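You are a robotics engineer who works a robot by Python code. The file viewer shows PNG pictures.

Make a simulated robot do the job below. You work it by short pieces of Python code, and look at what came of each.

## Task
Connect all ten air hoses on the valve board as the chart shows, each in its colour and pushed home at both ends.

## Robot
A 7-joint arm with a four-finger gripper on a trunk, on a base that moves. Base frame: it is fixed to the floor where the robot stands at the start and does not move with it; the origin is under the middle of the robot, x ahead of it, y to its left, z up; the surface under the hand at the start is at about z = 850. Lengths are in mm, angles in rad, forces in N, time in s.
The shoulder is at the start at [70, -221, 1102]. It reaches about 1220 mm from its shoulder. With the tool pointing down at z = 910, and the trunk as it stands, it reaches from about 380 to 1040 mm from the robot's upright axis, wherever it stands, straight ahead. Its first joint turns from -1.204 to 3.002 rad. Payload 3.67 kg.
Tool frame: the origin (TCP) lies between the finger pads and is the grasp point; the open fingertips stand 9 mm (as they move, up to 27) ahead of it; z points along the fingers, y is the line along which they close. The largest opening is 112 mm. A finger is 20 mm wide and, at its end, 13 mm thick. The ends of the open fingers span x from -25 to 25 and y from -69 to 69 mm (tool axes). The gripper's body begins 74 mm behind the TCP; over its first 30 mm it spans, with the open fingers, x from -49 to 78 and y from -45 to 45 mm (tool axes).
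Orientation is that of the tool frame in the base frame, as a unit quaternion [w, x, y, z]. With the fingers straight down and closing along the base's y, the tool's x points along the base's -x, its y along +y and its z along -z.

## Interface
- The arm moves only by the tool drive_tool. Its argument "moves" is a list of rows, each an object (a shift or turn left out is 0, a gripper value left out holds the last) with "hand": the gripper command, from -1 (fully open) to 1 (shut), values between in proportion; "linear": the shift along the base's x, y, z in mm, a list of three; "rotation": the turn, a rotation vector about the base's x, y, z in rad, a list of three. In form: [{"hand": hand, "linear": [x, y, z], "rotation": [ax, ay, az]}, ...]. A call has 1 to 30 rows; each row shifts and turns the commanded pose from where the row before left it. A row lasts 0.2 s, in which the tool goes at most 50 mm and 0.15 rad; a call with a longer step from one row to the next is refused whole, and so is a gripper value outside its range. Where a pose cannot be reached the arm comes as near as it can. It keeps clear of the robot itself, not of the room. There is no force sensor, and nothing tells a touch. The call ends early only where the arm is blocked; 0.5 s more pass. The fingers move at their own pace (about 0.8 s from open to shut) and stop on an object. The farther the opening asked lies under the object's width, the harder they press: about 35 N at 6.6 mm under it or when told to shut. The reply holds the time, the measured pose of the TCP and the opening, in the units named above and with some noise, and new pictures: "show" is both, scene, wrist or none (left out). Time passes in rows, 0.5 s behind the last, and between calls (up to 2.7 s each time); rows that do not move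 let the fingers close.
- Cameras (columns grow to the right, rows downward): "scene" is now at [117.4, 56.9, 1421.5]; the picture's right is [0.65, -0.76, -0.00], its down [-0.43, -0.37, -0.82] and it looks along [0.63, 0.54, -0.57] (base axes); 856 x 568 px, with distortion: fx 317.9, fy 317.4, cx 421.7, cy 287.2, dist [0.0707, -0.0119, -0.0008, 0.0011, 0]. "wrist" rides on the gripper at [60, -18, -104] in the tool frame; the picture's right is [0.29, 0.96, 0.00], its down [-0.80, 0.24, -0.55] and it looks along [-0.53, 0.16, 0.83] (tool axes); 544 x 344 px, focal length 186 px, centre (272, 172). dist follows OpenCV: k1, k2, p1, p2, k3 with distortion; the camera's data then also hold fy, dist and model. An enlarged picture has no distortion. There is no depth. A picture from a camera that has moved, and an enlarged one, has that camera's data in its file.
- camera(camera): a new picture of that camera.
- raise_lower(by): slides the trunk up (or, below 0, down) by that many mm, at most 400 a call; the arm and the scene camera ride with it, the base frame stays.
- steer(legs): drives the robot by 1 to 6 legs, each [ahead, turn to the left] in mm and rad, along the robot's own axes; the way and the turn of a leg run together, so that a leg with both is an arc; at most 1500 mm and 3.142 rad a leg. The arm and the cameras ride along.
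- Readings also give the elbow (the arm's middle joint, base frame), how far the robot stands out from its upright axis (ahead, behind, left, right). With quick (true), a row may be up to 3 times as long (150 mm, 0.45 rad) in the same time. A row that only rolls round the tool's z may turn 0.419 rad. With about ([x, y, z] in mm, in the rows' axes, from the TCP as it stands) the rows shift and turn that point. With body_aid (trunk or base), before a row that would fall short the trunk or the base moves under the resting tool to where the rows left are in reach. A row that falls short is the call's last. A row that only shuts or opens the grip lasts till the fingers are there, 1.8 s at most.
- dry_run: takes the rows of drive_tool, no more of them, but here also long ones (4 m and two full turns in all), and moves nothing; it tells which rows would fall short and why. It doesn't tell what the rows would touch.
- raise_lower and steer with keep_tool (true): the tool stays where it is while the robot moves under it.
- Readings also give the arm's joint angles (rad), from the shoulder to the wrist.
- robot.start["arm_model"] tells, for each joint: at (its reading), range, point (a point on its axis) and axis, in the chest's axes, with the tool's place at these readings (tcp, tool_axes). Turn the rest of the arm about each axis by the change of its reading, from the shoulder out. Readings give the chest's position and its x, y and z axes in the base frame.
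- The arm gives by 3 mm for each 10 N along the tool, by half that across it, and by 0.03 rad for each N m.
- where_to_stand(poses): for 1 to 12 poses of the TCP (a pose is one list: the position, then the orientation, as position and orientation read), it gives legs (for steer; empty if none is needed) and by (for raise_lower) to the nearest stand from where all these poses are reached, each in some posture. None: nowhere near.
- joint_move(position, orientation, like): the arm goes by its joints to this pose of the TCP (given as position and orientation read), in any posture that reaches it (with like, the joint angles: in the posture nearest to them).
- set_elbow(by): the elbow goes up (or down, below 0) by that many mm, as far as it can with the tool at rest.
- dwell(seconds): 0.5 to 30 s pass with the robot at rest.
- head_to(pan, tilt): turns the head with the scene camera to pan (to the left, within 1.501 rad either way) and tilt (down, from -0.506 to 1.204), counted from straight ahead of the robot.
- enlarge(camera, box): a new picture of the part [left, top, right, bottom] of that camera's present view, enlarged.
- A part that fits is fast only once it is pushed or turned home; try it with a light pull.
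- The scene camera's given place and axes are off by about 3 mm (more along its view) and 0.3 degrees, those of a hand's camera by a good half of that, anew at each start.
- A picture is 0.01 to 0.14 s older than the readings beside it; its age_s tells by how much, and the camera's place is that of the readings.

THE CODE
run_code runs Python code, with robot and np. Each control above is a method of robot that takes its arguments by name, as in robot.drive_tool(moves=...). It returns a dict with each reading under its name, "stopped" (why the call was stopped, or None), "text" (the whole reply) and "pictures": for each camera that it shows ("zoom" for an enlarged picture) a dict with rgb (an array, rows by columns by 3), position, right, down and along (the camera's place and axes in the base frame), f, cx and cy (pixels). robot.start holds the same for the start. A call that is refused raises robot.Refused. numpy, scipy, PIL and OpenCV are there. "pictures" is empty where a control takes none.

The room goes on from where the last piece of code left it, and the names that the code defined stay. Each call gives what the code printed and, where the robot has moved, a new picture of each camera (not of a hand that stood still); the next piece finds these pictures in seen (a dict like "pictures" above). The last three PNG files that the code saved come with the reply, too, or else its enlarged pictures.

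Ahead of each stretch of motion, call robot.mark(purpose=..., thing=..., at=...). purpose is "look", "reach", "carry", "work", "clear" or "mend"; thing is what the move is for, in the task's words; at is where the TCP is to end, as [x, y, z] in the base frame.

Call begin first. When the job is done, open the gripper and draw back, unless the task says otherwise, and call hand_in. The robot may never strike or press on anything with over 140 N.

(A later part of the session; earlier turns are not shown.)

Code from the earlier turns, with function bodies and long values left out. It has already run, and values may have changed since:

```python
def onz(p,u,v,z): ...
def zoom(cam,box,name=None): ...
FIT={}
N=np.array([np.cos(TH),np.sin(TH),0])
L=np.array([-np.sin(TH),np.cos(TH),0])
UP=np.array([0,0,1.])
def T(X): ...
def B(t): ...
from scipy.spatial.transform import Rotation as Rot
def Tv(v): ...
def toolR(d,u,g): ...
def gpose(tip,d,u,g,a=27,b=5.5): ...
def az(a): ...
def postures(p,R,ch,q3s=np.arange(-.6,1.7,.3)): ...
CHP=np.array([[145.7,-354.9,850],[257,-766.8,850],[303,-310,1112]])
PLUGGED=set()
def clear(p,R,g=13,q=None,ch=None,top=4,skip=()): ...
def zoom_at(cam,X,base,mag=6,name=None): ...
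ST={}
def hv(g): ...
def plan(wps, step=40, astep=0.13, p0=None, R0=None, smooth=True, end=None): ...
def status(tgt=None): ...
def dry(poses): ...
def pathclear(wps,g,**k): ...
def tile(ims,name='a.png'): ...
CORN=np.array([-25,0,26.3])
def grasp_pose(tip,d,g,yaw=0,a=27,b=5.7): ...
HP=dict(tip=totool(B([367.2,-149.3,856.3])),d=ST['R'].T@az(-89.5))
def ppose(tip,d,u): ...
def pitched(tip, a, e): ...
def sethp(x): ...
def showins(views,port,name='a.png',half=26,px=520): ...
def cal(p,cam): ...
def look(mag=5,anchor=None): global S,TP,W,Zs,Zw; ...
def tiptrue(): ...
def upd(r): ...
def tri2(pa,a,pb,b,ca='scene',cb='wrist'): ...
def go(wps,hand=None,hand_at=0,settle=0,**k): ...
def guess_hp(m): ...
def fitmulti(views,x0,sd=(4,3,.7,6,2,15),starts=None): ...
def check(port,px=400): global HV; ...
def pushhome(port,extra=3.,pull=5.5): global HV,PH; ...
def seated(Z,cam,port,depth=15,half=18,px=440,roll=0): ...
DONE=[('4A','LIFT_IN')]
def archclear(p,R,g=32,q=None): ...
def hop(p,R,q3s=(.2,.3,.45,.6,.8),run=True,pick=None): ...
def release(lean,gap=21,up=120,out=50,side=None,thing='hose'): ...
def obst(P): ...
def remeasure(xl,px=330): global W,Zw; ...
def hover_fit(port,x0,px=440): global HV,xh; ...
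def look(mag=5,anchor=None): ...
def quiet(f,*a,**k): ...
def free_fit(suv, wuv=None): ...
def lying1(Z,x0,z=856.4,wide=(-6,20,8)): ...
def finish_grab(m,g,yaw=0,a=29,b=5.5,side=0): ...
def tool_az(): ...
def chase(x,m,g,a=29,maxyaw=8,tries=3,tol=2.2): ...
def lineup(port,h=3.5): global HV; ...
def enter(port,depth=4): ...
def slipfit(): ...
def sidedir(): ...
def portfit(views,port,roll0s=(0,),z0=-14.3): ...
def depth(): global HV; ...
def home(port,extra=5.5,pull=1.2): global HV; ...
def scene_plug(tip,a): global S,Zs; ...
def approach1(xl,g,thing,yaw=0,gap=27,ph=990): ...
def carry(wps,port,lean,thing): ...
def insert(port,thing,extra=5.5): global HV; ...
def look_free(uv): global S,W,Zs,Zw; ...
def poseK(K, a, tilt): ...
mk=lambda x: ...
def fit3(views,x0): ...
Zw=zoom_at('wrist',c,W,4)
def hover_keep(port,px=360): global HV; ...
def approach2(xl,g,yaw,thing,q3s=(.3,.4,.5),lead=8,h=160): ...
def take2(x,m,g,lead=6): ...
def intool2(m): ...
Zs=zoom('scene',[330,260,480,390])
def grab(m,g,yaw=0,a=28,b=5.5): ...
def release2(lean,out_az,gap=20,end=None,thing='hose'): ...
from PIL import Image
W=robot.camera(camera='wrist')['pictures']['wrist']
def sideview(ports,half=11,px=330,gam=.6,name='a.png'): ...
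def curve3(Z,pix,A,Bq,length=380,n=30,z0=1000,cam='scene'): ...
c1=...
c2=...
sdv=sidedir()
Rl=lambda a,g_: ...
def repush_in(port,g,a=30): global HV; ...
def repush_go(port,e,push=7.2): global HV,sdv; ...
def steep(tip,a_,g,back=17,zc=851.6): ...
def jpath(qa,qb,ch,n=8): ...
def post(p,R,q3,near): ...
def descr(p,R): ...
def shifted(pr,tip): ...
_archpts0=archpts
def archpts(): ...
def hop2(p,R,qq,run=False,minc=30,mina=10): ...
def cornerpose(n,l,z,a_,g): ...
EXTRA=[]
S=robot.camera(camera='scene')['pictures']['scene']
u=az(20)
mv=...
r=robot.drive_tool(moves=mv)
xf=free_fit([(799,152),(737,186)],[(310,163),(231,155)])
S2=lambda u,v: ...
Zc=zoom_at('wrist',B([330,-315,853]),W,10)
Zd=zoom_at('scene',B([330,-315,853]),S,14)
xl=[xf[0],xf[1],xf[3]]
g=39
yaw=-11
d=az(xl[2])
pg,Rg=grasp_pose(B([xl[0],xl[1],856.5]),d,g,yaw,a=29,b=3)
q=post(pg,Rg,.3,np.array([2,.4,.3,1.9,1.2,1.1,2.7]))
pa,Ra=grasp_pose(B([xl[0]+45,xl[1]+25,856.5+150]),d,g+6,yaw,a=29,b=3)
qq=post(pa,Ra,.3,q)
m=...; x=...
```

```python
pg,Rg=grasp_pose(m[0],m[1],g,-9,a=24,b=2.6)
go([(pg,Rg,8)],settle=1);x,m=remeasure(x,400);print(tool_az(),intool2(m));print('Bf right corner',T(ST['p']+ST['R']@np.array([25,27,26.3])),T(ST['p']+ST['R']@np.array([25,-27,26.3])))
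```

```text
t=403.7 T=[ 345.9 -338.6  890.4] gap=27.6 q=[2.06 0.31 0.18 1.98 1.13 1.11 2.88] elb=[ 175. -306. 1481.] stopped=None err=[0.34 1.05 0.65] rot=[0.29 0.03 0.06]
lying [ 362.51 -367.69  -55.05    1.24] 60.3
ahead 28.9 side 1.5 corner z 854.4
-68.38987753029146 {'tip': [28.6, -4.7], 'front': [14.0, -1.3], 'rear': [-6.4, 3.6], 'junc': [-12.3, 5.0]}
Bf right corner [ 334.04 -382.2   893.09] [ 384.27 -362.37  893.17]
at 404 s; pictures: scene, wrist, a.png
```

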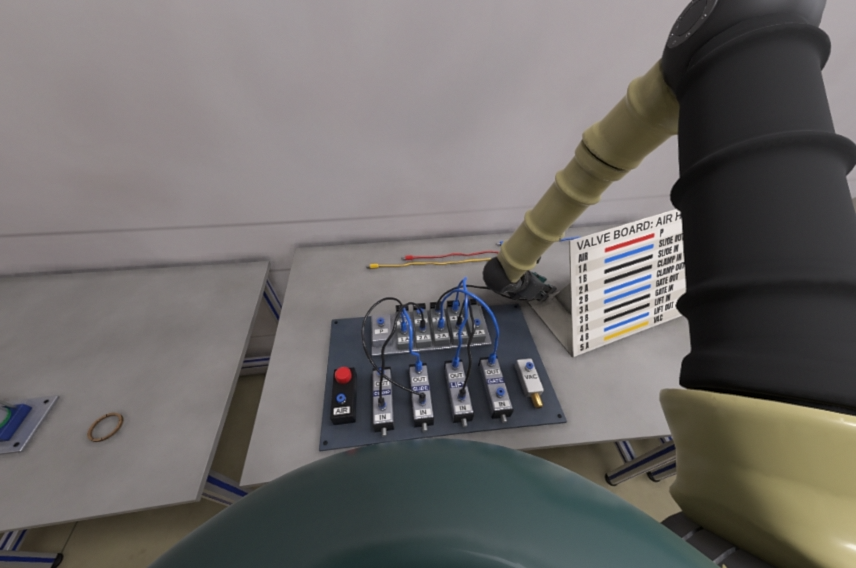

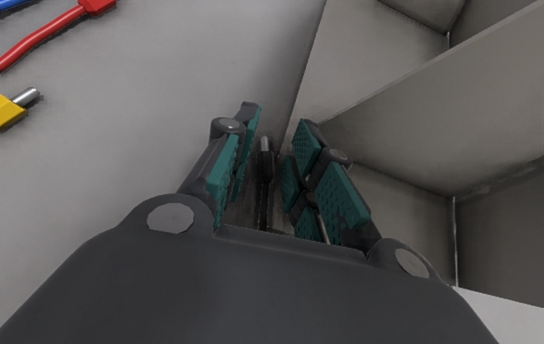

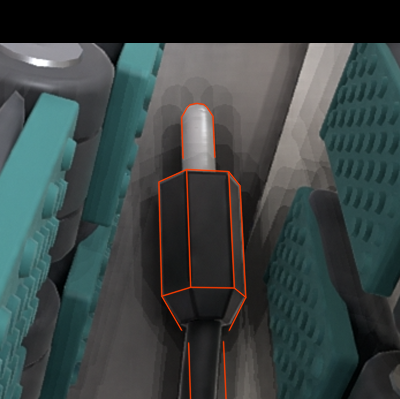

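```python
f=az(tool_az())
r=robot.drive_tool(moves=[{'linear':(1*f-1.3*UP).tolist(),'hand':hv(21)},{'hand':1}]);upd(r);status();print((ST['p']+ST['R']@CORN)[2])
c=T(ST['p']+ST['R']@CORN+28*f);x,m=remeasure([c[0],c[1],tool_az()+2],400);print(intool2(m));x0=guess_hp(m);x0[1]-=.5;x0[4]=0;sethp(x0);print(np.array(x0))
port='GATE_IN'
for lean in (-70,-80,-90):
    p,R=ppose(FIT[port]-15*UP,-UP,az(lean));print(lean,clear(p,R,15,top=3),archclear(p,R,15),[(q.round(2).tolist(),round(m_,2)) for q,m_,e in postures(p,R,ST['ch'],(.3,.5,.8)) if q[4]>0])
```

```text
t=404.4 T=[ 345.6 -339.3  888.9] gap=15.1 q=[2.06 0.31 0.18 1.97 1.13 1.11 2.88] elb=[ 177. -303. 1482.] stopped=None
852.9029848457952
lying [ 357.58 -370.65  -70.08   -0.02] 30.7
ahead 29.1 side -0.3 corner z 852.9
{'tip': [29.1, 0.5], 'front': [14.1, 0.1], 'rear': [-6.9, -0.5], 'junc': [-12.9, -0.7]}
[29.1   3.    0.   39.39  0.    0.  ]
-70 [(3.8, 'Bf', 'cyl'), (5.1, 'A', 'GATE_IN'), (12.7, 'Bf', 'GATE_IN')] 38 [([2.25, 1.18, 0.3, 2.35, 2.16, 0.66, 1.68], np.float64(0.16)), ([2.11, 1.29, 0.5, 2.35, 2.04, 0.77, 1.78], np.float64(0.16)), ([1.85, 1.37, 0.8, 2.36, 1.97, 0.86, 1.84], np.float64(0.16))]
-80 [(5.1, 'A', 'GATE_IN'), (7.0, 'Bf', 'cyl'), (12.7, 'Bf', 'GATE_IN')] 47 [([2.27, 1.32, 0.3, 2.4, 1.97, 0.64, 1.94], np.float64(0.11)), ([2.11, 1.4, 0.5, 2.4, 1.91, 0.73, 1.99], np.float64(0.11)), ([1.84, 1.45, 0.8, 2.4, 1.86, 0.79, 2.02], np.float64(0.11))]
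-90 [(5.1, 'A', 'GATE_IN'), (9.6, 'Bf', 'cyl'), (12.7, 'Bf', 'GATE_IN')] 53 [([2.29, 1.45, 0.3, 2.46, 1.76, 0.65, 2.21], np.float64(0.06)), ([2.11, 1.5, 0.5, 2.46, 1.74, 0.69, 2.22], np.float64(0.06)), ([1.83, 1.52, 0.8, 2.46, 1.72, 0.72, 2.23], np.float64(0.06))]
at 404 s; pictures: scene, wrist, a.png
```

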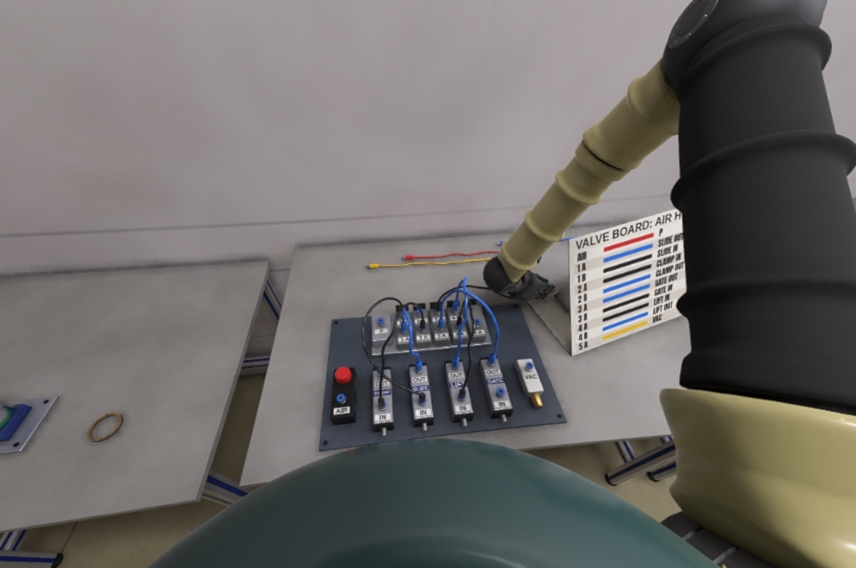

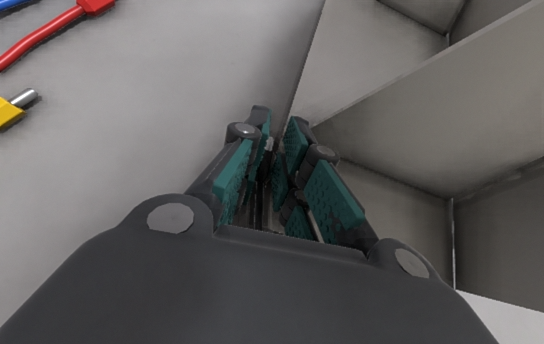

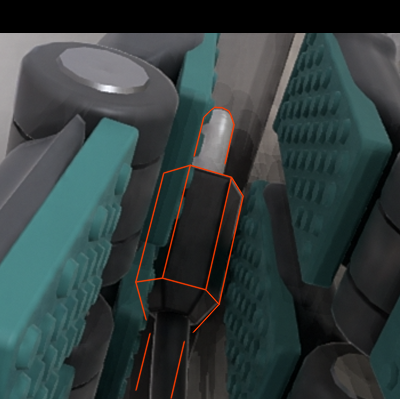

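```python
lean=-80
wps=[pitched(B([372,-355,895]),-68,5)+(16,),pitched(B([375,-280,955]),-66,22),pitched(B([310,-205,995]),-66,42),pitched(B([195,-185,985]),-74,62),pitched(B([95,-170,965]),-80,80),ppose(FIT[port]+28*UP+6*N-8*L,-UP,az(lean)),ppose(FIT[port]+13*UP,-UP,az(lean))+(20,)]
ps=plan(wps);q=ST['q']
for p,R in ps:
    q=post(p,R,.4,q);print(descr(p,R)[0],q.round(2),clear(p,R,15,q,ST['ch'],top=1,skip=('table','foot','board')),archclear(p,R,15,q))
print(dry(ps))
```

```text
[363.0, -365.0, 869.0] [2.02 0.55 0.4  1.98 1.05 1.31 2.71] [(40.4, 'forearm', 'chart')] 54
[367.0, -360.0, 882.0] [2.05 0.55 0.4  1.98 1.08 1.29 2.68] [(43.9, 'body', 'chart')] 58
[372.0, -354.0, 896.0] [2.09 0.55 0.4  1.98 1.12 1.26 2.64] [(41.1, 'body', 'chart')] 64
[373.0, -323.0, 921.0] [2.17 0.54 0.4  2.   1.26 1.15 2.55] [(40.7, 'body', 'chart')] 80
[375.0, -291.0, 946.0] [2.24 0.53 0.4  1.99 1.41 1.05 2.44] [(43.5, 'body', 'chart')] 108
[360.0, -262.0, 964.0] [2.3  0.53 0.4  2.01 1.56 0.97 2.34] [(45.4, 'body', 'chart')] 109
[336.0, -235.0, 978.0] [2.36 0.55 0.4  2.05 1.7  0.92 2.25] [(55.2, 'body', 'chart')] 102
[312.0, -208.0, 993.0] [2.4  0.57 0.4  2.07 1.85 0.87 2.15] [(60.6, 'cam', 'chart')] 98
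[275.0, -199.0, 991.0] [2.43 0.66 0.4  2.13 1.9  0.85 2.14] [(42.4, 'cam', 'chart')] 93
[236.0, -192.0, 988.0] [2.44 0.77 0.4  2.19 1.94 0.84 2.14] [(41.4, 'cam', 'chart')] 91
[198.0, -185.0, 985.0] [2.45 0.89 0.4  2.25 1.96 0.84 2.13] [(44.3, 'cam', 'chart')] 63
[159.0, -179.0, 977.0] [2.45 1.04 0.4  2.31 1.95 0.85 2.14] [(56.1, 'cam', 'chart')] 40
[121.0, -174.0, 970.0] [2.45 1.21 0.4  2.36 1.93 0.88 2.13] [(60.5, 'A', 'GATE_OUT')] 29
[87.0, -164.0, 959.0] [2.42 1.37 0.4  2.41 1.93 0.9  2.1 ] [(48.8, 'A', 'GATE_OUT')] 29
[60.0, -144.0, 941.0] [2.34 1.44 0.4  2.42 1.97 0.83 2.01] [(42.0, 'Bf', 'GATE_OUT')] 45
code152:6: RuntimeWarning: invalid value encountered in arcsin
  t=p+R@HP['tip'];d=Tv(R@HP['d']);uu=Tv(R[:,0]);return T(t).round().tolist(),'head %.0f pitch %.0f  x-az %.0f'%(np.degrees(np.arctan2(d[1],d[0])),np.degrees(np.arcsin(-d[2])),np.degrees(np.arctan2(uu[1],uu[0])))
[52.0, -134.0, 924.0] [2.28 1.41 0.4  2.43 1.95 0.76 2.  ] [(25.8, 'Bf', 'GATE_IN')] 46
every row is in reach
at 404 s; pictures: scene, wrist
```

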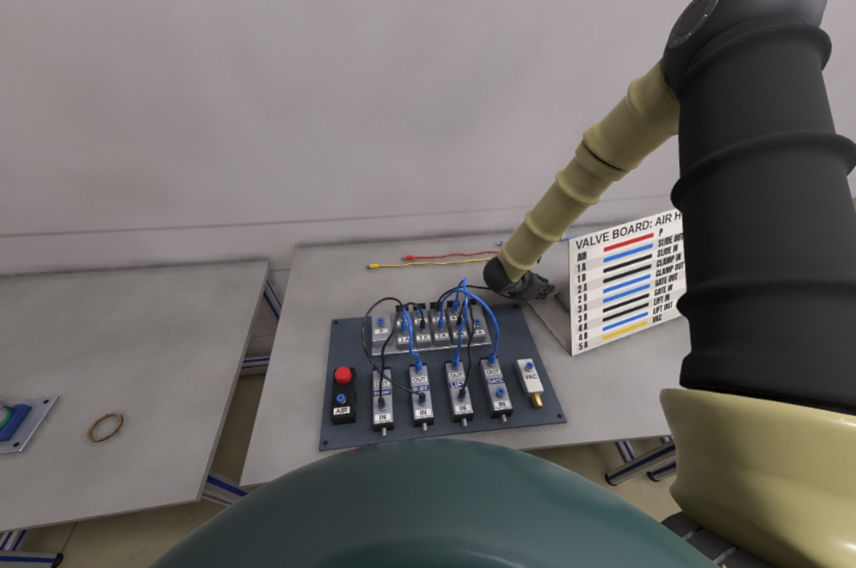

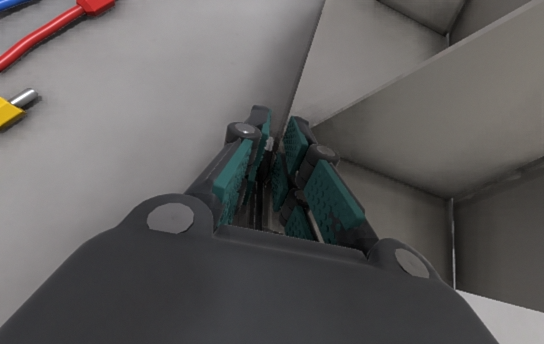

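```python
if carry(wps[:5],port,lean,'black hose from 3B to GATE IN'): Z1=zoom('scene',[400,255,580,425],'b.png')
```

```text
path (10.6, 'A', 'foot') 14 arch [54, 64, 105, 103, 94, 71, 33]
every row is in reach
t=408.6 T=[ 103.4 -202.9 1000.9] gap=15.1 q=[2.57 1.24 0.22 2.39 1.99 0.8  2.06] elb=[-156. -638. 1409.] stopped=None err=[ 3.8 -6.6 -2.9] rot=[-0.42 -0.06  0.05]
at 409 s; pictures: scene, wrist, b.png
```

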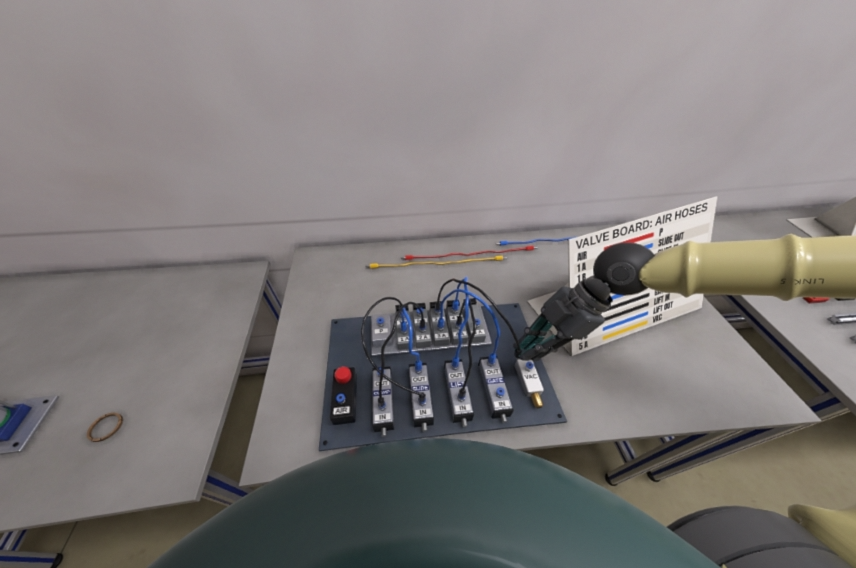

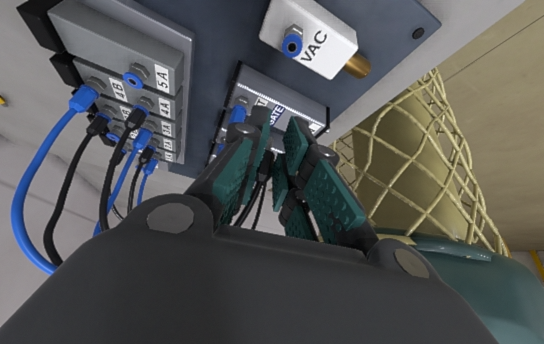

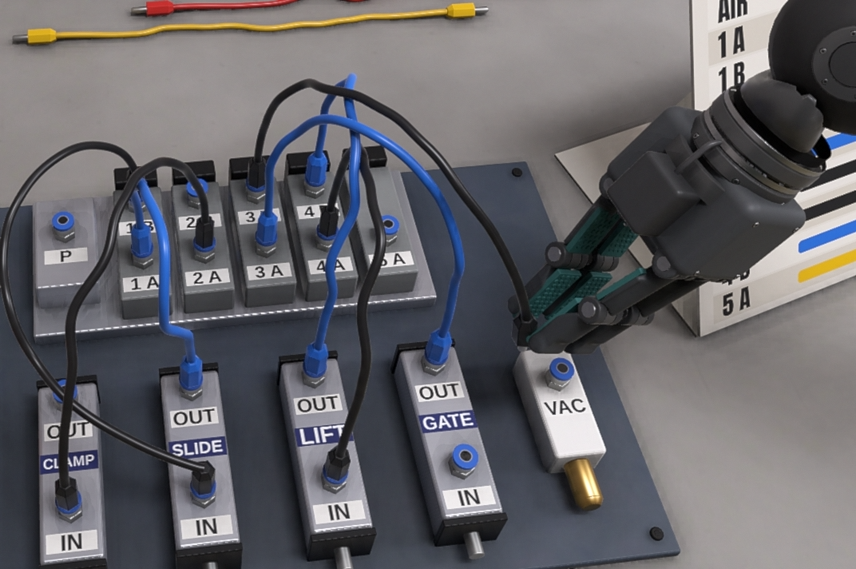

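```python
if carry(wps[5:],port,lean,'black hose from 3B to GATE IN'):
    hover_fit(port,x0);Z1=zoom('scene',[400,255,580,425],'b.png')
```

```text
path (25.8, 'Bf', 'GATE_IN') 3 arch [35, 46]
every row is in reach
t=409.8 T=[  56.4 -164.5  959.7] gap=15.1 q=[2.42 1.32 0.22 2.44 2.01 0.67 1.95] elb=[-162. -647. 1360.] stopped=None err=[-0.94  2.31  1.9 ] rot=[ 0.13 -0.1   0.15]
  fit [29.47  2.24 -0.27 37.04  2.8  -3.72] 94.1
  fit [29.42  2.41 -0.34 36.67  2.96 -3.44] 94.0
  fit [29.93  1.41 -0.18 45.02  1.67 -2.61] 81.7
  fit [30.06  1.31 -0.16 45.28  1.51  2.32] 79.2
tip rel [-1.94  3.41 13.49] [-0.05  0.03 -1.  ]
at 411 s; pictures: scene, wrist, a.png, b.png
```

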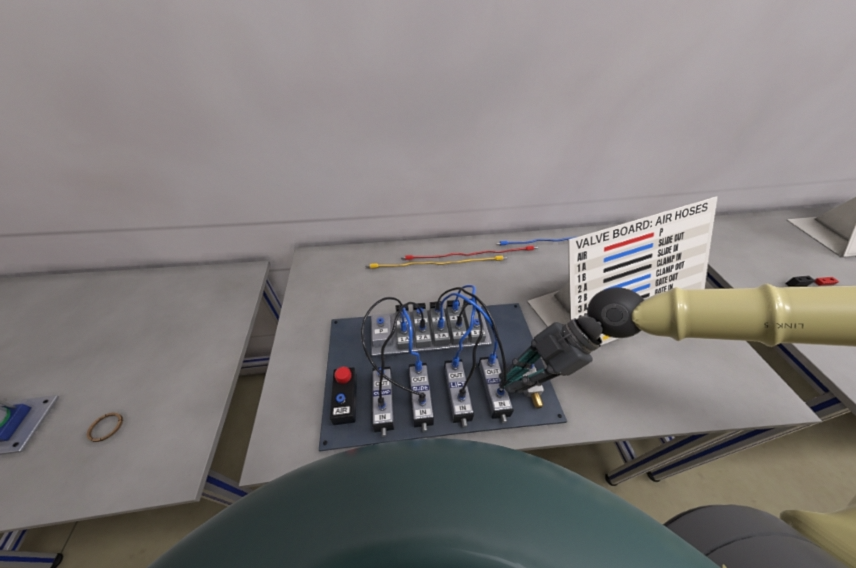

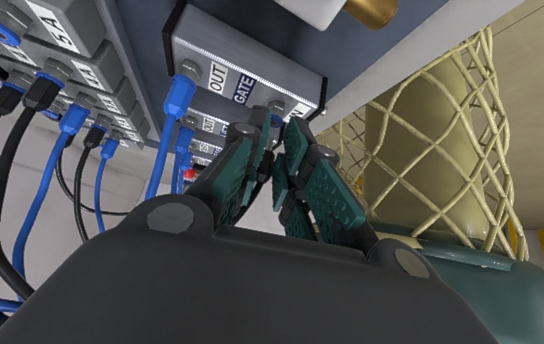

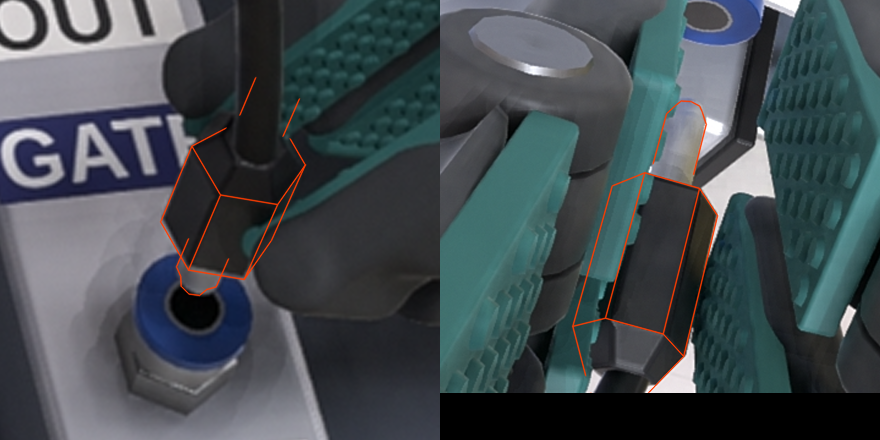

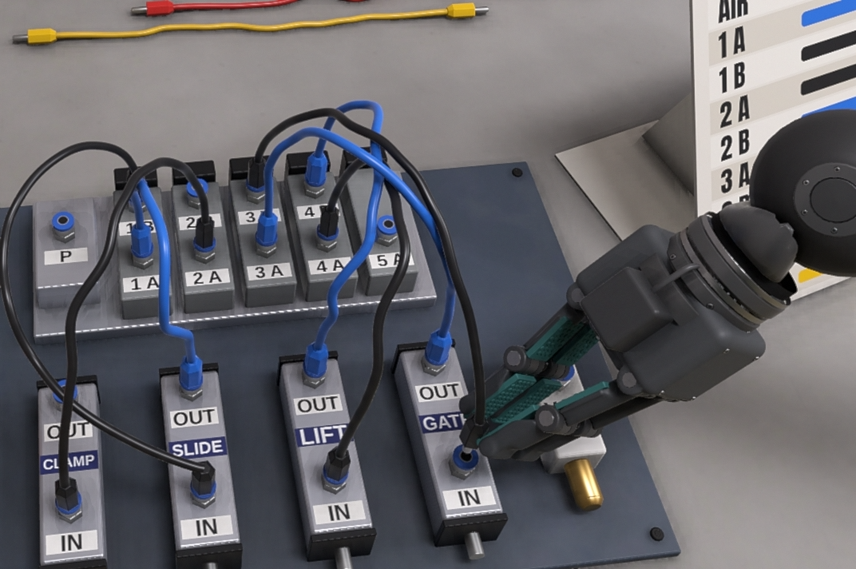

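```python
ok=insert(port,'black hose plug into GATE IN',extra=7);print(ok);sideview([port,'GATE_OUT','LIFT_OUT','4A'],name='b.png')
```

```text
clear [(6.1, 'A', 'GATE_IN'), (10.2, 'Bf', 'cyl'), (14.0, 'Bf', 'GATE_IN')]
lined up [-1.27 -0.62  3.41]
entered: tip rel [-1.54 -0.6  -2.79] slip [ 0.12 -0.07 -0.23 -0.76 -0.41  0.39]
pushed: tip rel [ -1.49   1.4  -13.9 ] over 8.1
pushed more: tip rel [ -1.34   2.63 -14.69] over 9.5
light pull: tip rel [ -0.35   3.13 -14.97] rose -0.28
True
GATE_IN dist 156 elev 25.2
GATE_OUT dist 154 elev 25.5
LIFT_OUT dist 232 elev 16.6
4A dist 243 elev 13.9
at 416 s; pictures: scene, wrist, a.png, b.png
```

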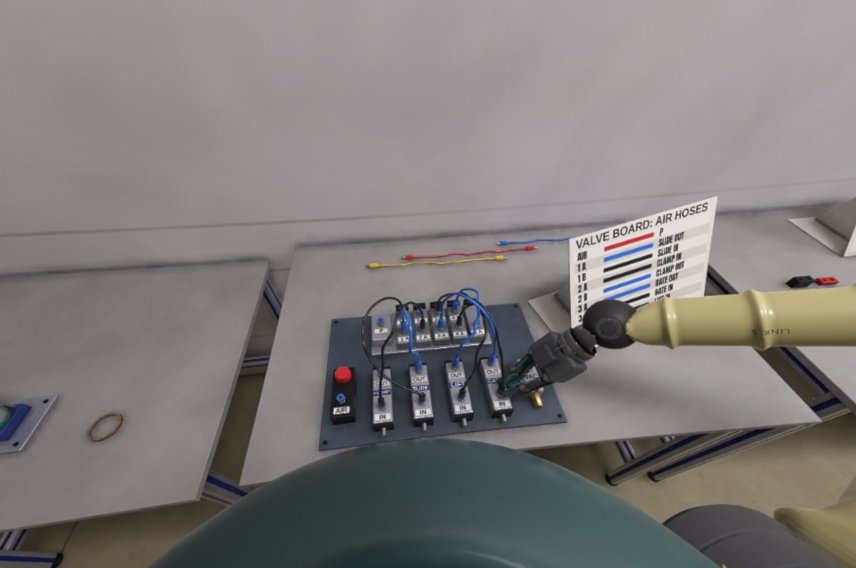

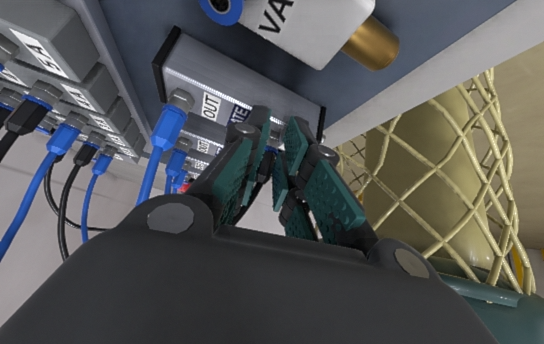

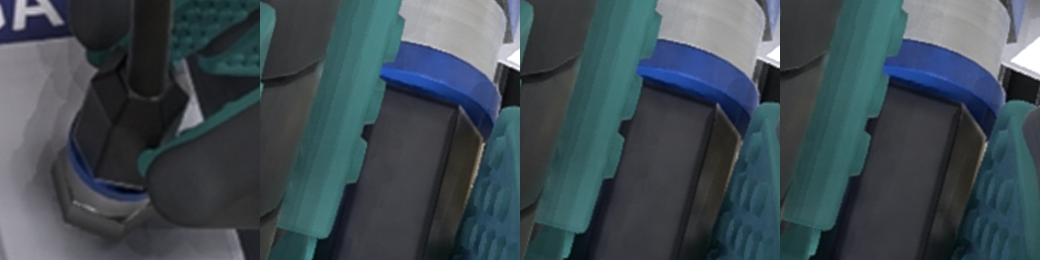

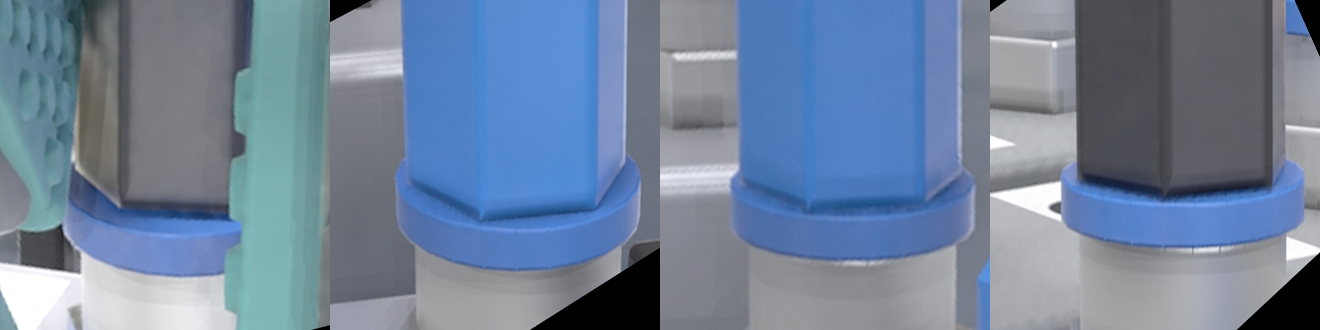

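```python
robot.mark(purpose='mend',thing='black hose plug in GATE IN, not quite home',at=(ST['p']-1*UP).tolist())
r=robot.drive_tool(moves=[{'hand':hv(21)}]);upd(r);sideview([port],name='c0.png')
dd=ST['R'].T@(-UP);gg=np.degrees(np.arctan2(dd[0],dd[2]));yy=np.degrees(np.arcsin(dd[1]));print(gg,yy)
sethp([30,5,0,gg,yy,0]);HV=look(5,port);e=FIT[port]-14*UP-tiptrue()[0];print(Tv(e));showins(HV,port,'b.png')
print(clear(ST['p']+e-1.5*UP,ST['R'],15,top=3))
```

```text
GATE_IN dist 156 elev 25.6
37.16066933498428 3.052247022465427
[-1.25 -0.72  1.15]
[(4.3, 'A', 'GATE_IN'), (8.5, 'Bf', 'cyl'), (11.2, 'Bf', 'GATE_IN')]
at 416 s; pictures: scene, wrist, c0.png, b.png
```

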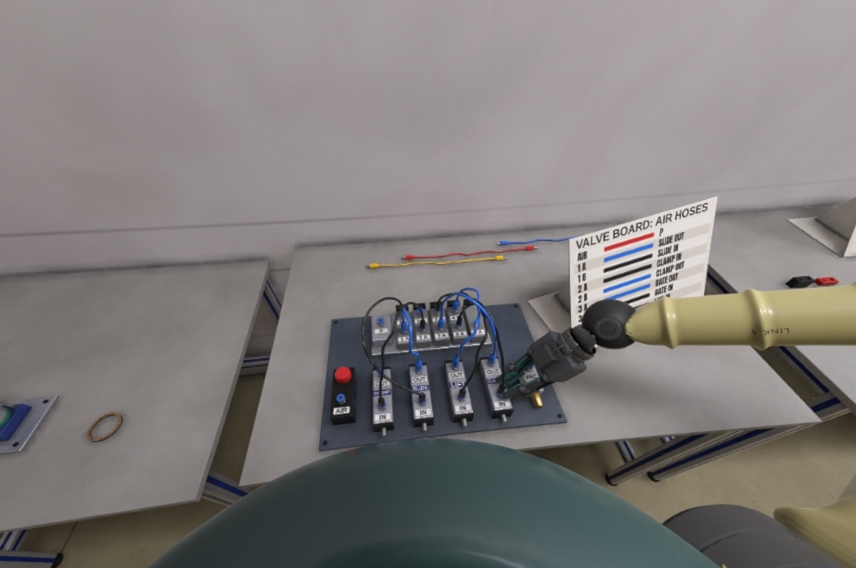

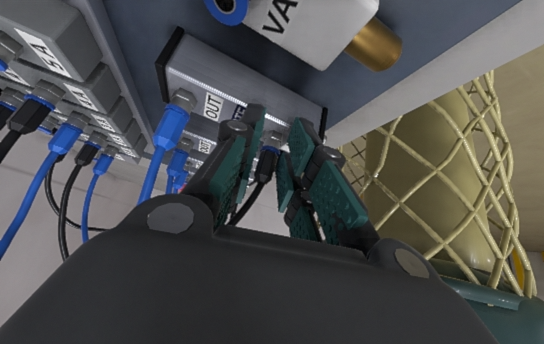

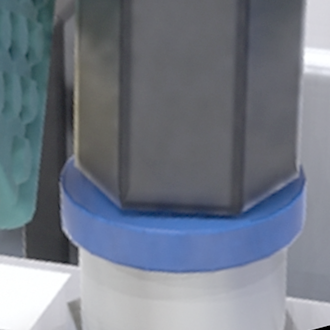

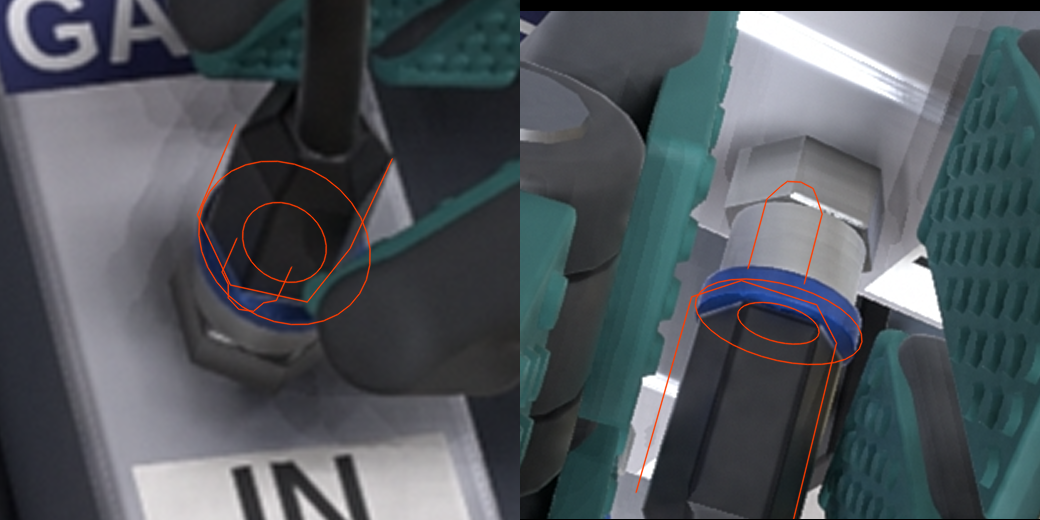

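```python
tip,d=tiptrue();sethp([30,5,0,gg,0,0]);tip2,d2=tiptrue();rv=np.cross(d2,-UP);Rc=Rot.from_rotvec(rv).as_matrix()
pnew=FIT[port]-14.3*UP-(Rc@TP[1])@HP['tip'];v=pnew-TP[0];print(Tv(v),np.degrees(np.linalg.norm(rv)))
r=robot.drive_tool(moves=[{'linear':v.tolist(),'rotation':rv.tolist()},{'linear':[0,0,0]}]);upd(r)
HV=look(5,port);e=FIT[port]-14.3*UP-tiptrue()[0];print(Tv(e))
if np.linalg.norm(e)<3: repush_go(port,e,7.4)
```

```text
[-0.94 -0.66  0.86] 3.0508035752833025
[ 0.19  1.34 -0.8 ]
t=417.9 T=[  56.2 -164.6  933.3] gap=15.4 q=[2.34 1.25 0.23 2.42 1.96 0.59 1.97] elb=[-134. -642. 1372.] stopped=None
GATE_IN dist 156 elev 25.5
GATE_IN dist 157 elev 24.2
[  0.75   0.02 -14.42]
at 419 s; pictures: scene, wrist, c1.png, c2.png, a.png
```

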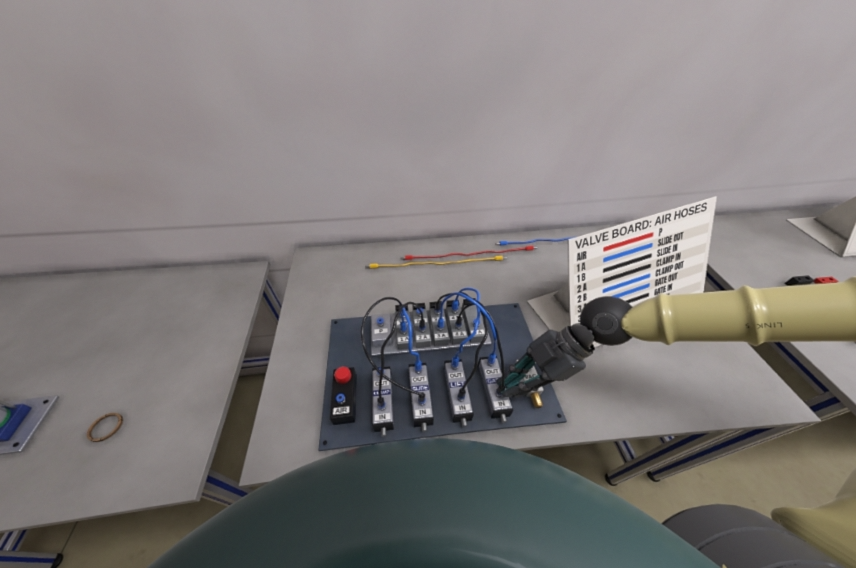

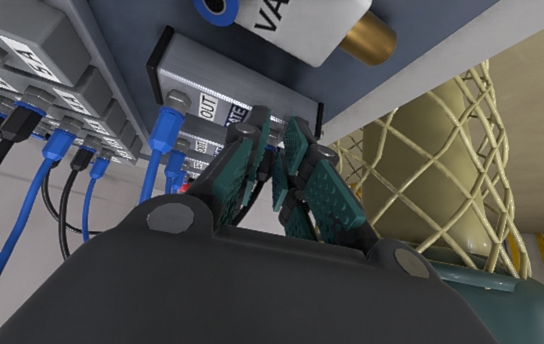

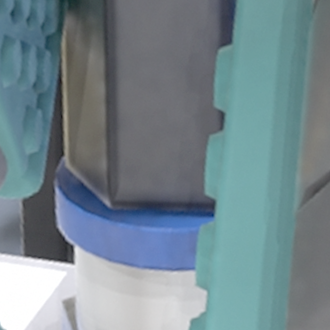

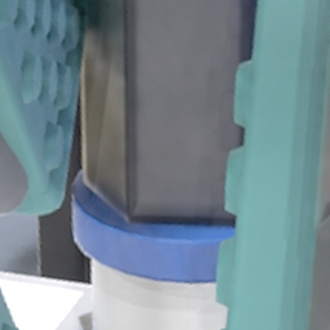

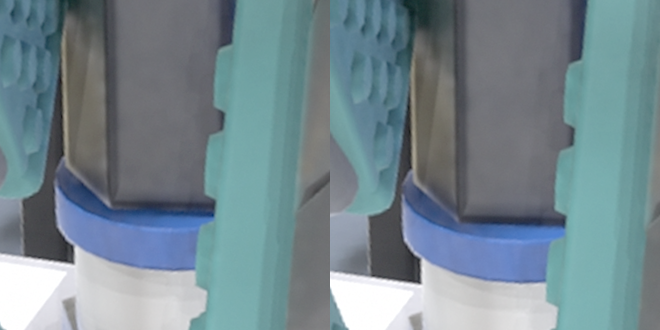

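```python
PLUGGED.add('GATE_IN');DONE.append(('3B','GATE_IN'));u=az(-82)
robot.mark(purpose='clear',thing='black hose at GATE IN',at=(ST['p']+70*UP+50*u).tolist())
r=robot.drive_tool(moves=[{'linear':(6.2*UP-7.4*.7*sdv).tolist()},{'hand':hv(21)},{'linear':(14*UP+9*u).tolist()},{'linear':(25*UP+24*u).tolist(),'hand':hv(28)},{'linear':(28*UP+22*u+18*N).tolist()}]);upd(r);status()
sideview(['GATE_IN','GATE_OUT','LIFT_IN','LIFT_OUT'])
xl=scene_plug((581,-277),90)
print(CHP);Z1=zoom('scene',[520,190,730,370],'c.png')
```

```text
t=420.6 T=[  82.3 -218.   998.9] gap=27.8 q=[2.73 1.55 0.14 2.38 1.99 1.03 1.98] elb=[-243. -664. 1277.] stopped=None
GATE_IN dist 240 elev 33.6
GATE_OUT dist 230 elev 35.3
LIFT_IN dist 311 elev 25.3
LIFT_OUT dist 304 elev 26.0
scene plug (array([ 578.84, -277.26,   91.07]), np.float64(84.50335120544901))
[[ 145.7 -354.9  850. ]
 [ 257.  -766.8  850. ]
 [ 303.  -310.  1112. ]]
at 421 s; pictures: scene, wrist, a.png, b.png, c.png
```

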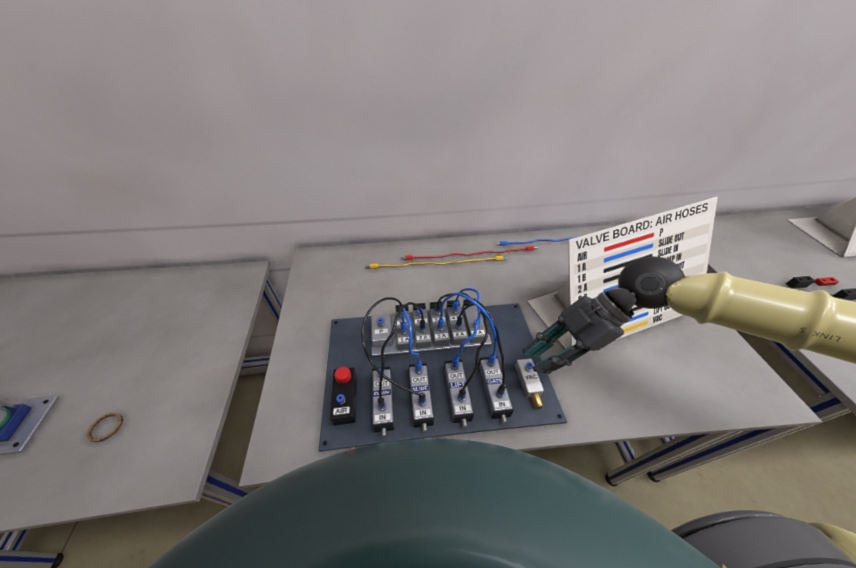

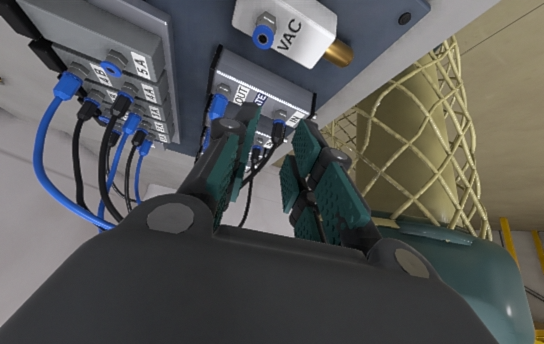

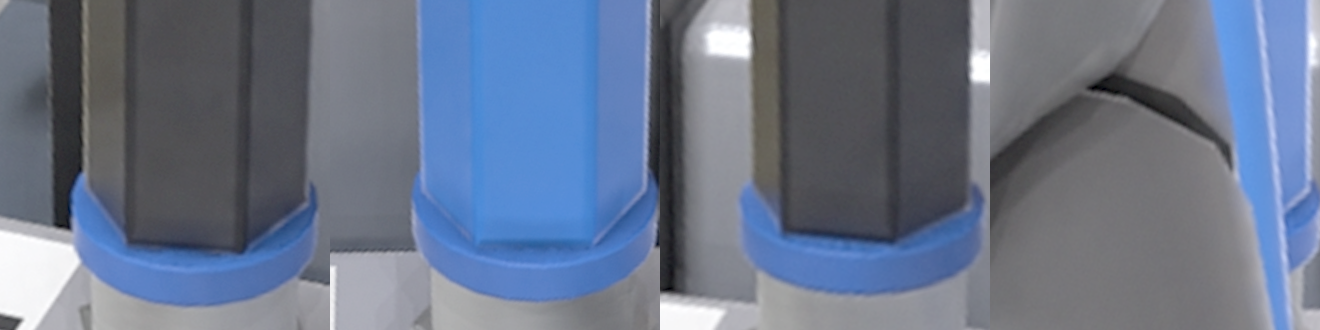

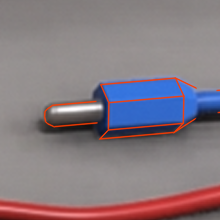

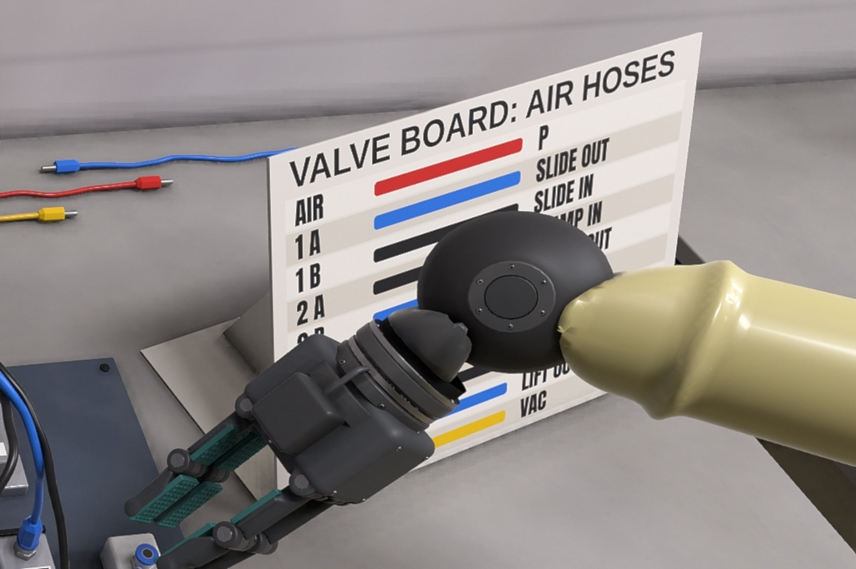

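```python
CHP=CHP+np.array([0,5,0]);xl=scene_plug((511,-296),-90);g=34
pg,Rg=grasp_pose(B([xl[0],xl[1],856.5]),az(xl[2]),g,0,a=29,b=5.3);print(T(pg),clear(pg,Rg,26,skip=('foot',)))
Rt=lambda a_,g_:toolR(az(a_),UP,g_)   # g_=90: straight down, more: hand ahead of the fingers
wps=[(B([125,-225,1090]),Rt(-82,115)),(B([270,-215,1140]),Rt(-84,95)),(B([440,-235,1070]),Rt(-88,66)),(pg+70*UP,Rt(xl[2],42)),(pg+14*UP,Rg,24)]
ps=plan(wps);q=ST['q']
for p,R in ps[::2]+ps[-1:]:
    q=post(p,R,.3,q);print(T(p).round(),q.round(2),clear(p,R,27,q,ST['ch'],top=1,skip=('table','foot','board')),archclear(p,R,27,q))
print(dry(ps))
for lean in (-75,-90,-105):
    p,R=gpose(FIT['5A']-15*UP,-UP,az(lean),g,29,4);print(lean,clear(p,R,15,top=3),archclear(p,R,15),[(q.round(2).tolist(),round(m_,2),clear(p,R,15,q,ST['ch'],top=1,skip=[k for k in obst(np.zeros((1,3))) if k!='chart'])) for q,m_,e in postures(p,R,ST['ch'],(.3,.6)) if q[4]>0])
```

```text
scene plug (array([ 510.35, -294.68,  -86.13]), np.float64(77.37941988588804))
[ 507.86 -257.94  886.63] [(0.9, 'A', 'table'), (22.4, 'knuck', 'table'), (25.7, 'Bf', 'table'), (49.1, 'body', 'table')]
[  99. -221. 1034.] [2.66 1.49 0.3  2.37 1.99 1.07 2.07] [(92.8, 'A', 'GATE_OUT')] 50
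[ 141. -224. 1095.] [2.74 1.23 0.3  2.34 2.07 1.03 2.14] [(105.2, 'cam', 'chart')] 71
[ 215. -219. 1121.] [2.69 0.87 0.3  2.21 2.2  0.9  2.11] [(80.1, 'cam', 'chart')] 92
[ 288. -217. 1132.] [2.62 0.62 0.3  2.07 2.25 0.88 2.11] [(66.2, 'Bf', 'chart')] 126
[ 361. -226. 1103.] [2.49 0.44 0.3  1.91 2.17 0.9  2.2 ] [(58.8, 'knuck', 'chart')] 147
[ 433. -234. 1073.] [2.34 0.3  0.3  1.73 2.08 0.99 2.29] [(104.1, 'knuck', 'chart')] 176
[ 476. -247. 1010.] [2.17 0.21 0.3  1.6  1.89 1.09 2.42] [(142.9, 'body', 'chart')] 174
[ 508. -258.  948.] [1.99 0.14 0.3  1.45 1.73 1.22 2.51] [(160.9, 'body', 'sol')] 152
[ 508. -258.  901.] [1.88 0.11 0.3  1.39 1.64 1.29 2.58] [(99.3, 'wrist', 'table')] 116
[ 508. -258.  901.] [1.88 0.11 0.3  1.39 1.64 1.29 2.58] [(99.3, 'wrist', 'table')] 116
every row is in reach
-75 [(-5.1, 'wrist', 'chart'), (5.9, 'A', '5A'), (11.9, 'Bf', 'valves')] 43 [([2.23, 0.75, 0.3, 2.05, 2.75, 0.56, 1.36], np.float64(0.11), [(-5.1, 'wrist', 'chart')]), ([2.06, 0.98, 0.6, 2.05, 2.31, 0.71, 1.73], np.float64(0.46), [(-5.1, 'wrist', 'chart')])]
-90 [(5.9, 'A', '5A'), (13.4, 'Bf', '5A'), (15.4, 'Bf', 'valves')] 44 [([2.25, 0.85, 0.3, 2.14, 2.56, 0.4, 1.72], np.float64(0.31), [(21.2, 'wrist', 'chart')]), ([2.07, 1.06, 0.6, 2.14, 2.1, 0.59, 2.1], np.float64(0.37), [(21.2, 'wrist', 'chart')])]
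-105 [(5.9, 'A', '5A'), (11.9, 'Bf', 'valves'), (13.4, 'Bf', '5A')] 43 [([2.27, 0.92, 0.3, 2.23, 2.07, 0.26, 2.38], np.float64(0.28), [(29.9, 'cam', 'chart')]), ([2.08, 1.13, 0.6, 2.23, 1.76, 0.49, 2.61], np.float64(0.28), [(29.9, 'cam', 'chart')])]
at 421 s; pictures: scene, wrist, b.png
```

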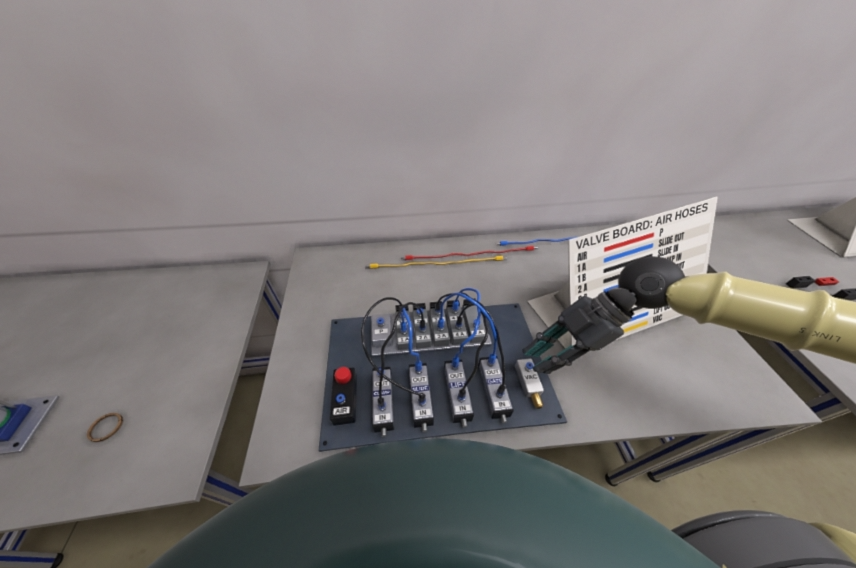

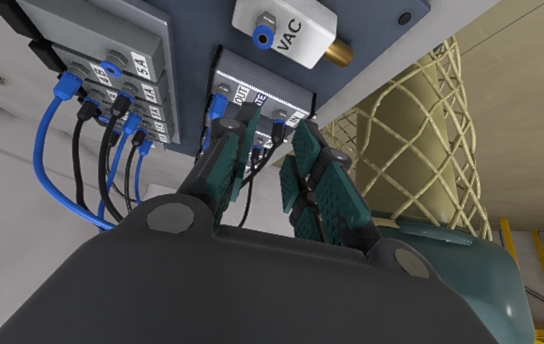

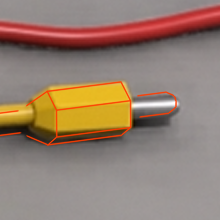

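```python
Z1=zoom('scene',[420,275,540,355+50],'a.png');print(Z1['rgb'].shape);Z2=zoom('wrist',[10,40,270,260],'b.png')
```

```text
(569, 856, 3)
at 421 s; pictures: a.png, b.png
```

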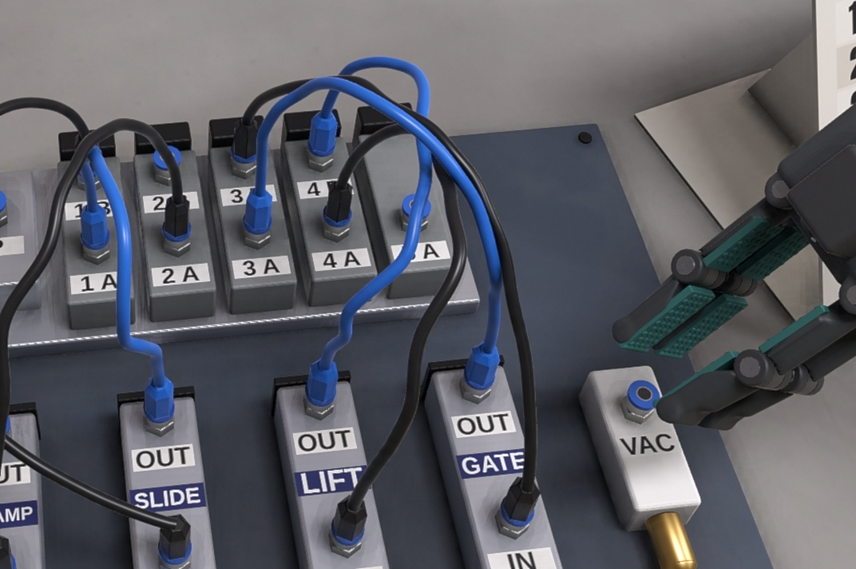

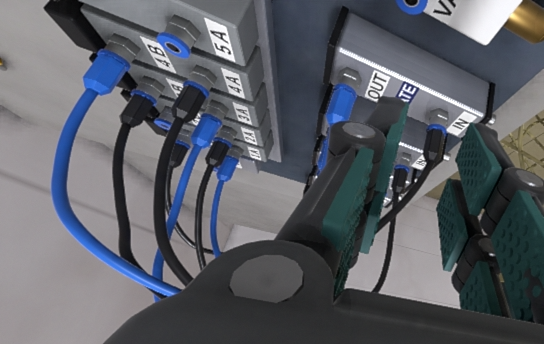

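```python
J=lambda k:FIT[k]+27*UP
CV={'4B':curve3(Z1,[(326,112),(340,75),(378,61),(415,72),(425,105),(422,190),(408,255),(365,295),(345,330),(326,360)],J('4B'),J('LIFT_OUT'),z0=1075),
'4A':curve3(Z1,[(341,185),(360,150),(395,128),(435,150),(460,240),(440,300),(416,350),(410,410),(355,500)],J('4A'),J('LIFT_IN'),z0=1070),
'3A':curve3(Z1,[(260,192),(265,130),(290,100),(330,83),(385,105),(440,150),(485,220),(497,290),(488,345)],J('3A'),J('GATE_OUT'),z0=1085),
'3B':curve3(Z1,[(246,120),(262,97),(310,80),(370,88),(420,118),(470,175),(505,260),(528,380),(526,480)],J('3B'),J('GATE_IN'),z0=1060),
'1B':c1,'2A':c2}
for k in ('4B','4A','3A','3B'): print(k,np.array([T(p) for p in CV[k][::3]]).round().astype(int).tolist())
_old=_archpts0
def archpts():
    global DONE
    D=DONE;DONE=[p for p in D if p[0] not in CV];A=_old();DONE=D
    return np.vstack([A]+list(CV.values())+([np.array(EXTRA)] if len(EXTRA) else []))
def chartclear(p,R,q=None):
    return clear(p,R,15,q,ST['ch'],top=1,skip=[k for k in obst(np.zeros((1,3))) if k!='chart'])[0]
for g_ in (18,22,27):
  for lean in (-30,-45,-60,-90,-105):
    p,R=gpose(FIT['5A']-15*UP,-UP,az(lean),g_,29,4);print(g_,lean,clear(p,R,15,top=1),archclear(p,R,15),chartclear(p,R))
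```

```text
4B [[279, -78, 946], [260, -78, 1004], [226, -87, 1052], [188, -92, 1084], [158, -87, 1089], [140, -83, 1083], [126, -80, 1071], [117, -76, 1052], [119, -67, 1025], [123, -59, 991], [125, -52, 954]]
4A [[229, -78, 946], [213, -81, 1004], [176, -89, 1058], [141, -93, 1080], [112, -91, 1083], [91, -86, 1079], [77, -76, 1068], [67, -67, 1051], [56, -66, 1028], [50, -62, 998], [51, -53, 957]]
3A [[229, -32, 946], [226, -30, 994], [214, -37, 1040], [195, -51, 1077], [173, -65, 1092], [155, -79, 1094], [140, -92, 1088], [127, -103, 1075], [118, -112, 1054], [113, -120, 1021], [119, -129, 967]]
3B [[279, -32, 946], [251, -46, 1011], [220, -68, 1046], [192, -86, 1063], [165, -100, 1067], [141, -110, 1062], [119, -117, 1051], [100, -121, 1035], [83, -126, 1014], [69, -129, 987], [57, -131, 954]]
18 -30 [(10.1, 'A', '5A')] 24 (83.9, 'body', 'chart')
18 -45 [(10.1, 'A', '5A')] 33 (67.2, 'body', 'chart')
18 -60 [(10.1, 'A', '5A')] 38 (61.4, 'wrist', 'chart')
18 -90 [(10.1, 'A', '5A')] 44 (48.4, 'cam', 'chart')
18 -105 [(10.1, 'A', '5A')] 42 (53.8, 'cam', 'chart')
22 -30 [(9.1, 'A', '5A')] 28 (79.8, 'body', 'chart')
22 -45 [(9.1, 'A', '5A')] 34 (56.8, 'body', 'chart')
22 -60 [(9.1, 'A', '5A')] 39 (44.8, 'wrist', 'chart')
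22 -90 [(9.1, 'A', '5A')] 44 (42.3, 'cam', 'chart')
22 -105 [(9.1, 'A', '5A')] 43 (46.9, 'cam', 'chart')
27 -30 [(7.8, 'A', '5A')] 30 (74.4, 'wrist', 'chart')
27 -45 [(7.8, 'A', '5A')] 34 (44.8, 'wrist', 'chart')
27 -60 [(7.8, 'A', '5A')] 39 (24.7, 'wrist', 'chart')
27 -90 [(7.8, 'A', '5A')] 44 (36.2, 'cam', 'chart')
27 -105 [(7.8, 'A', '5A')] 43 (38.9, 'cam', 'chart')
at 421 s; pictures: none, as the robot has not moved
```

```python
g=22;xl[2]=-88.5
pg,Rg=grasp_pose(B([xl[0],xl[1],856.5]),az(xl[2]),g,0,a=29,b=5.3)
wps=[(B([125,-225,1090]),Rt(-82,115)),(B([270,-210,1140]),Rt(-84,95)),(B([440,-235,1070]),Rt(-88,62)),(pg+70*UP,Rt(xl[2],32)),(pg+14*UP,Rg,24)]
ps=plan(wps);print(pathclear(wps,27,skip=('table','foot')),min(archclear(p,R,27) for p,R in ps));t=dry(ps);print(t)
robot.mark(purpose='reach',thing='right plug of the yellow hose',at=pg.tolist())
if 'every row' in t: go(wps,settle=1);x,m=remeasure(xl,330)
```

```text
(58.2, 'Bf', 'chart') 62
every row is in reach
t=424.7 T=[ 507.2 -248.3  900. ] gap=27.8 q=[ 1.82 -0.02  0.2   1.31  1.69  1.42  2.62] elb=[ 238. -134. 1372.] stopped=None err=[-2.01  2.34  1.79] rot=[-0.47 -0.12  0.09]
lying [ 508.8  -296.99  -91.34   -3.19] 56.8
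ahead 33.3 side -1.6 corner z 867.1
at 425 s; pictures: scene, wrist, a.png
```

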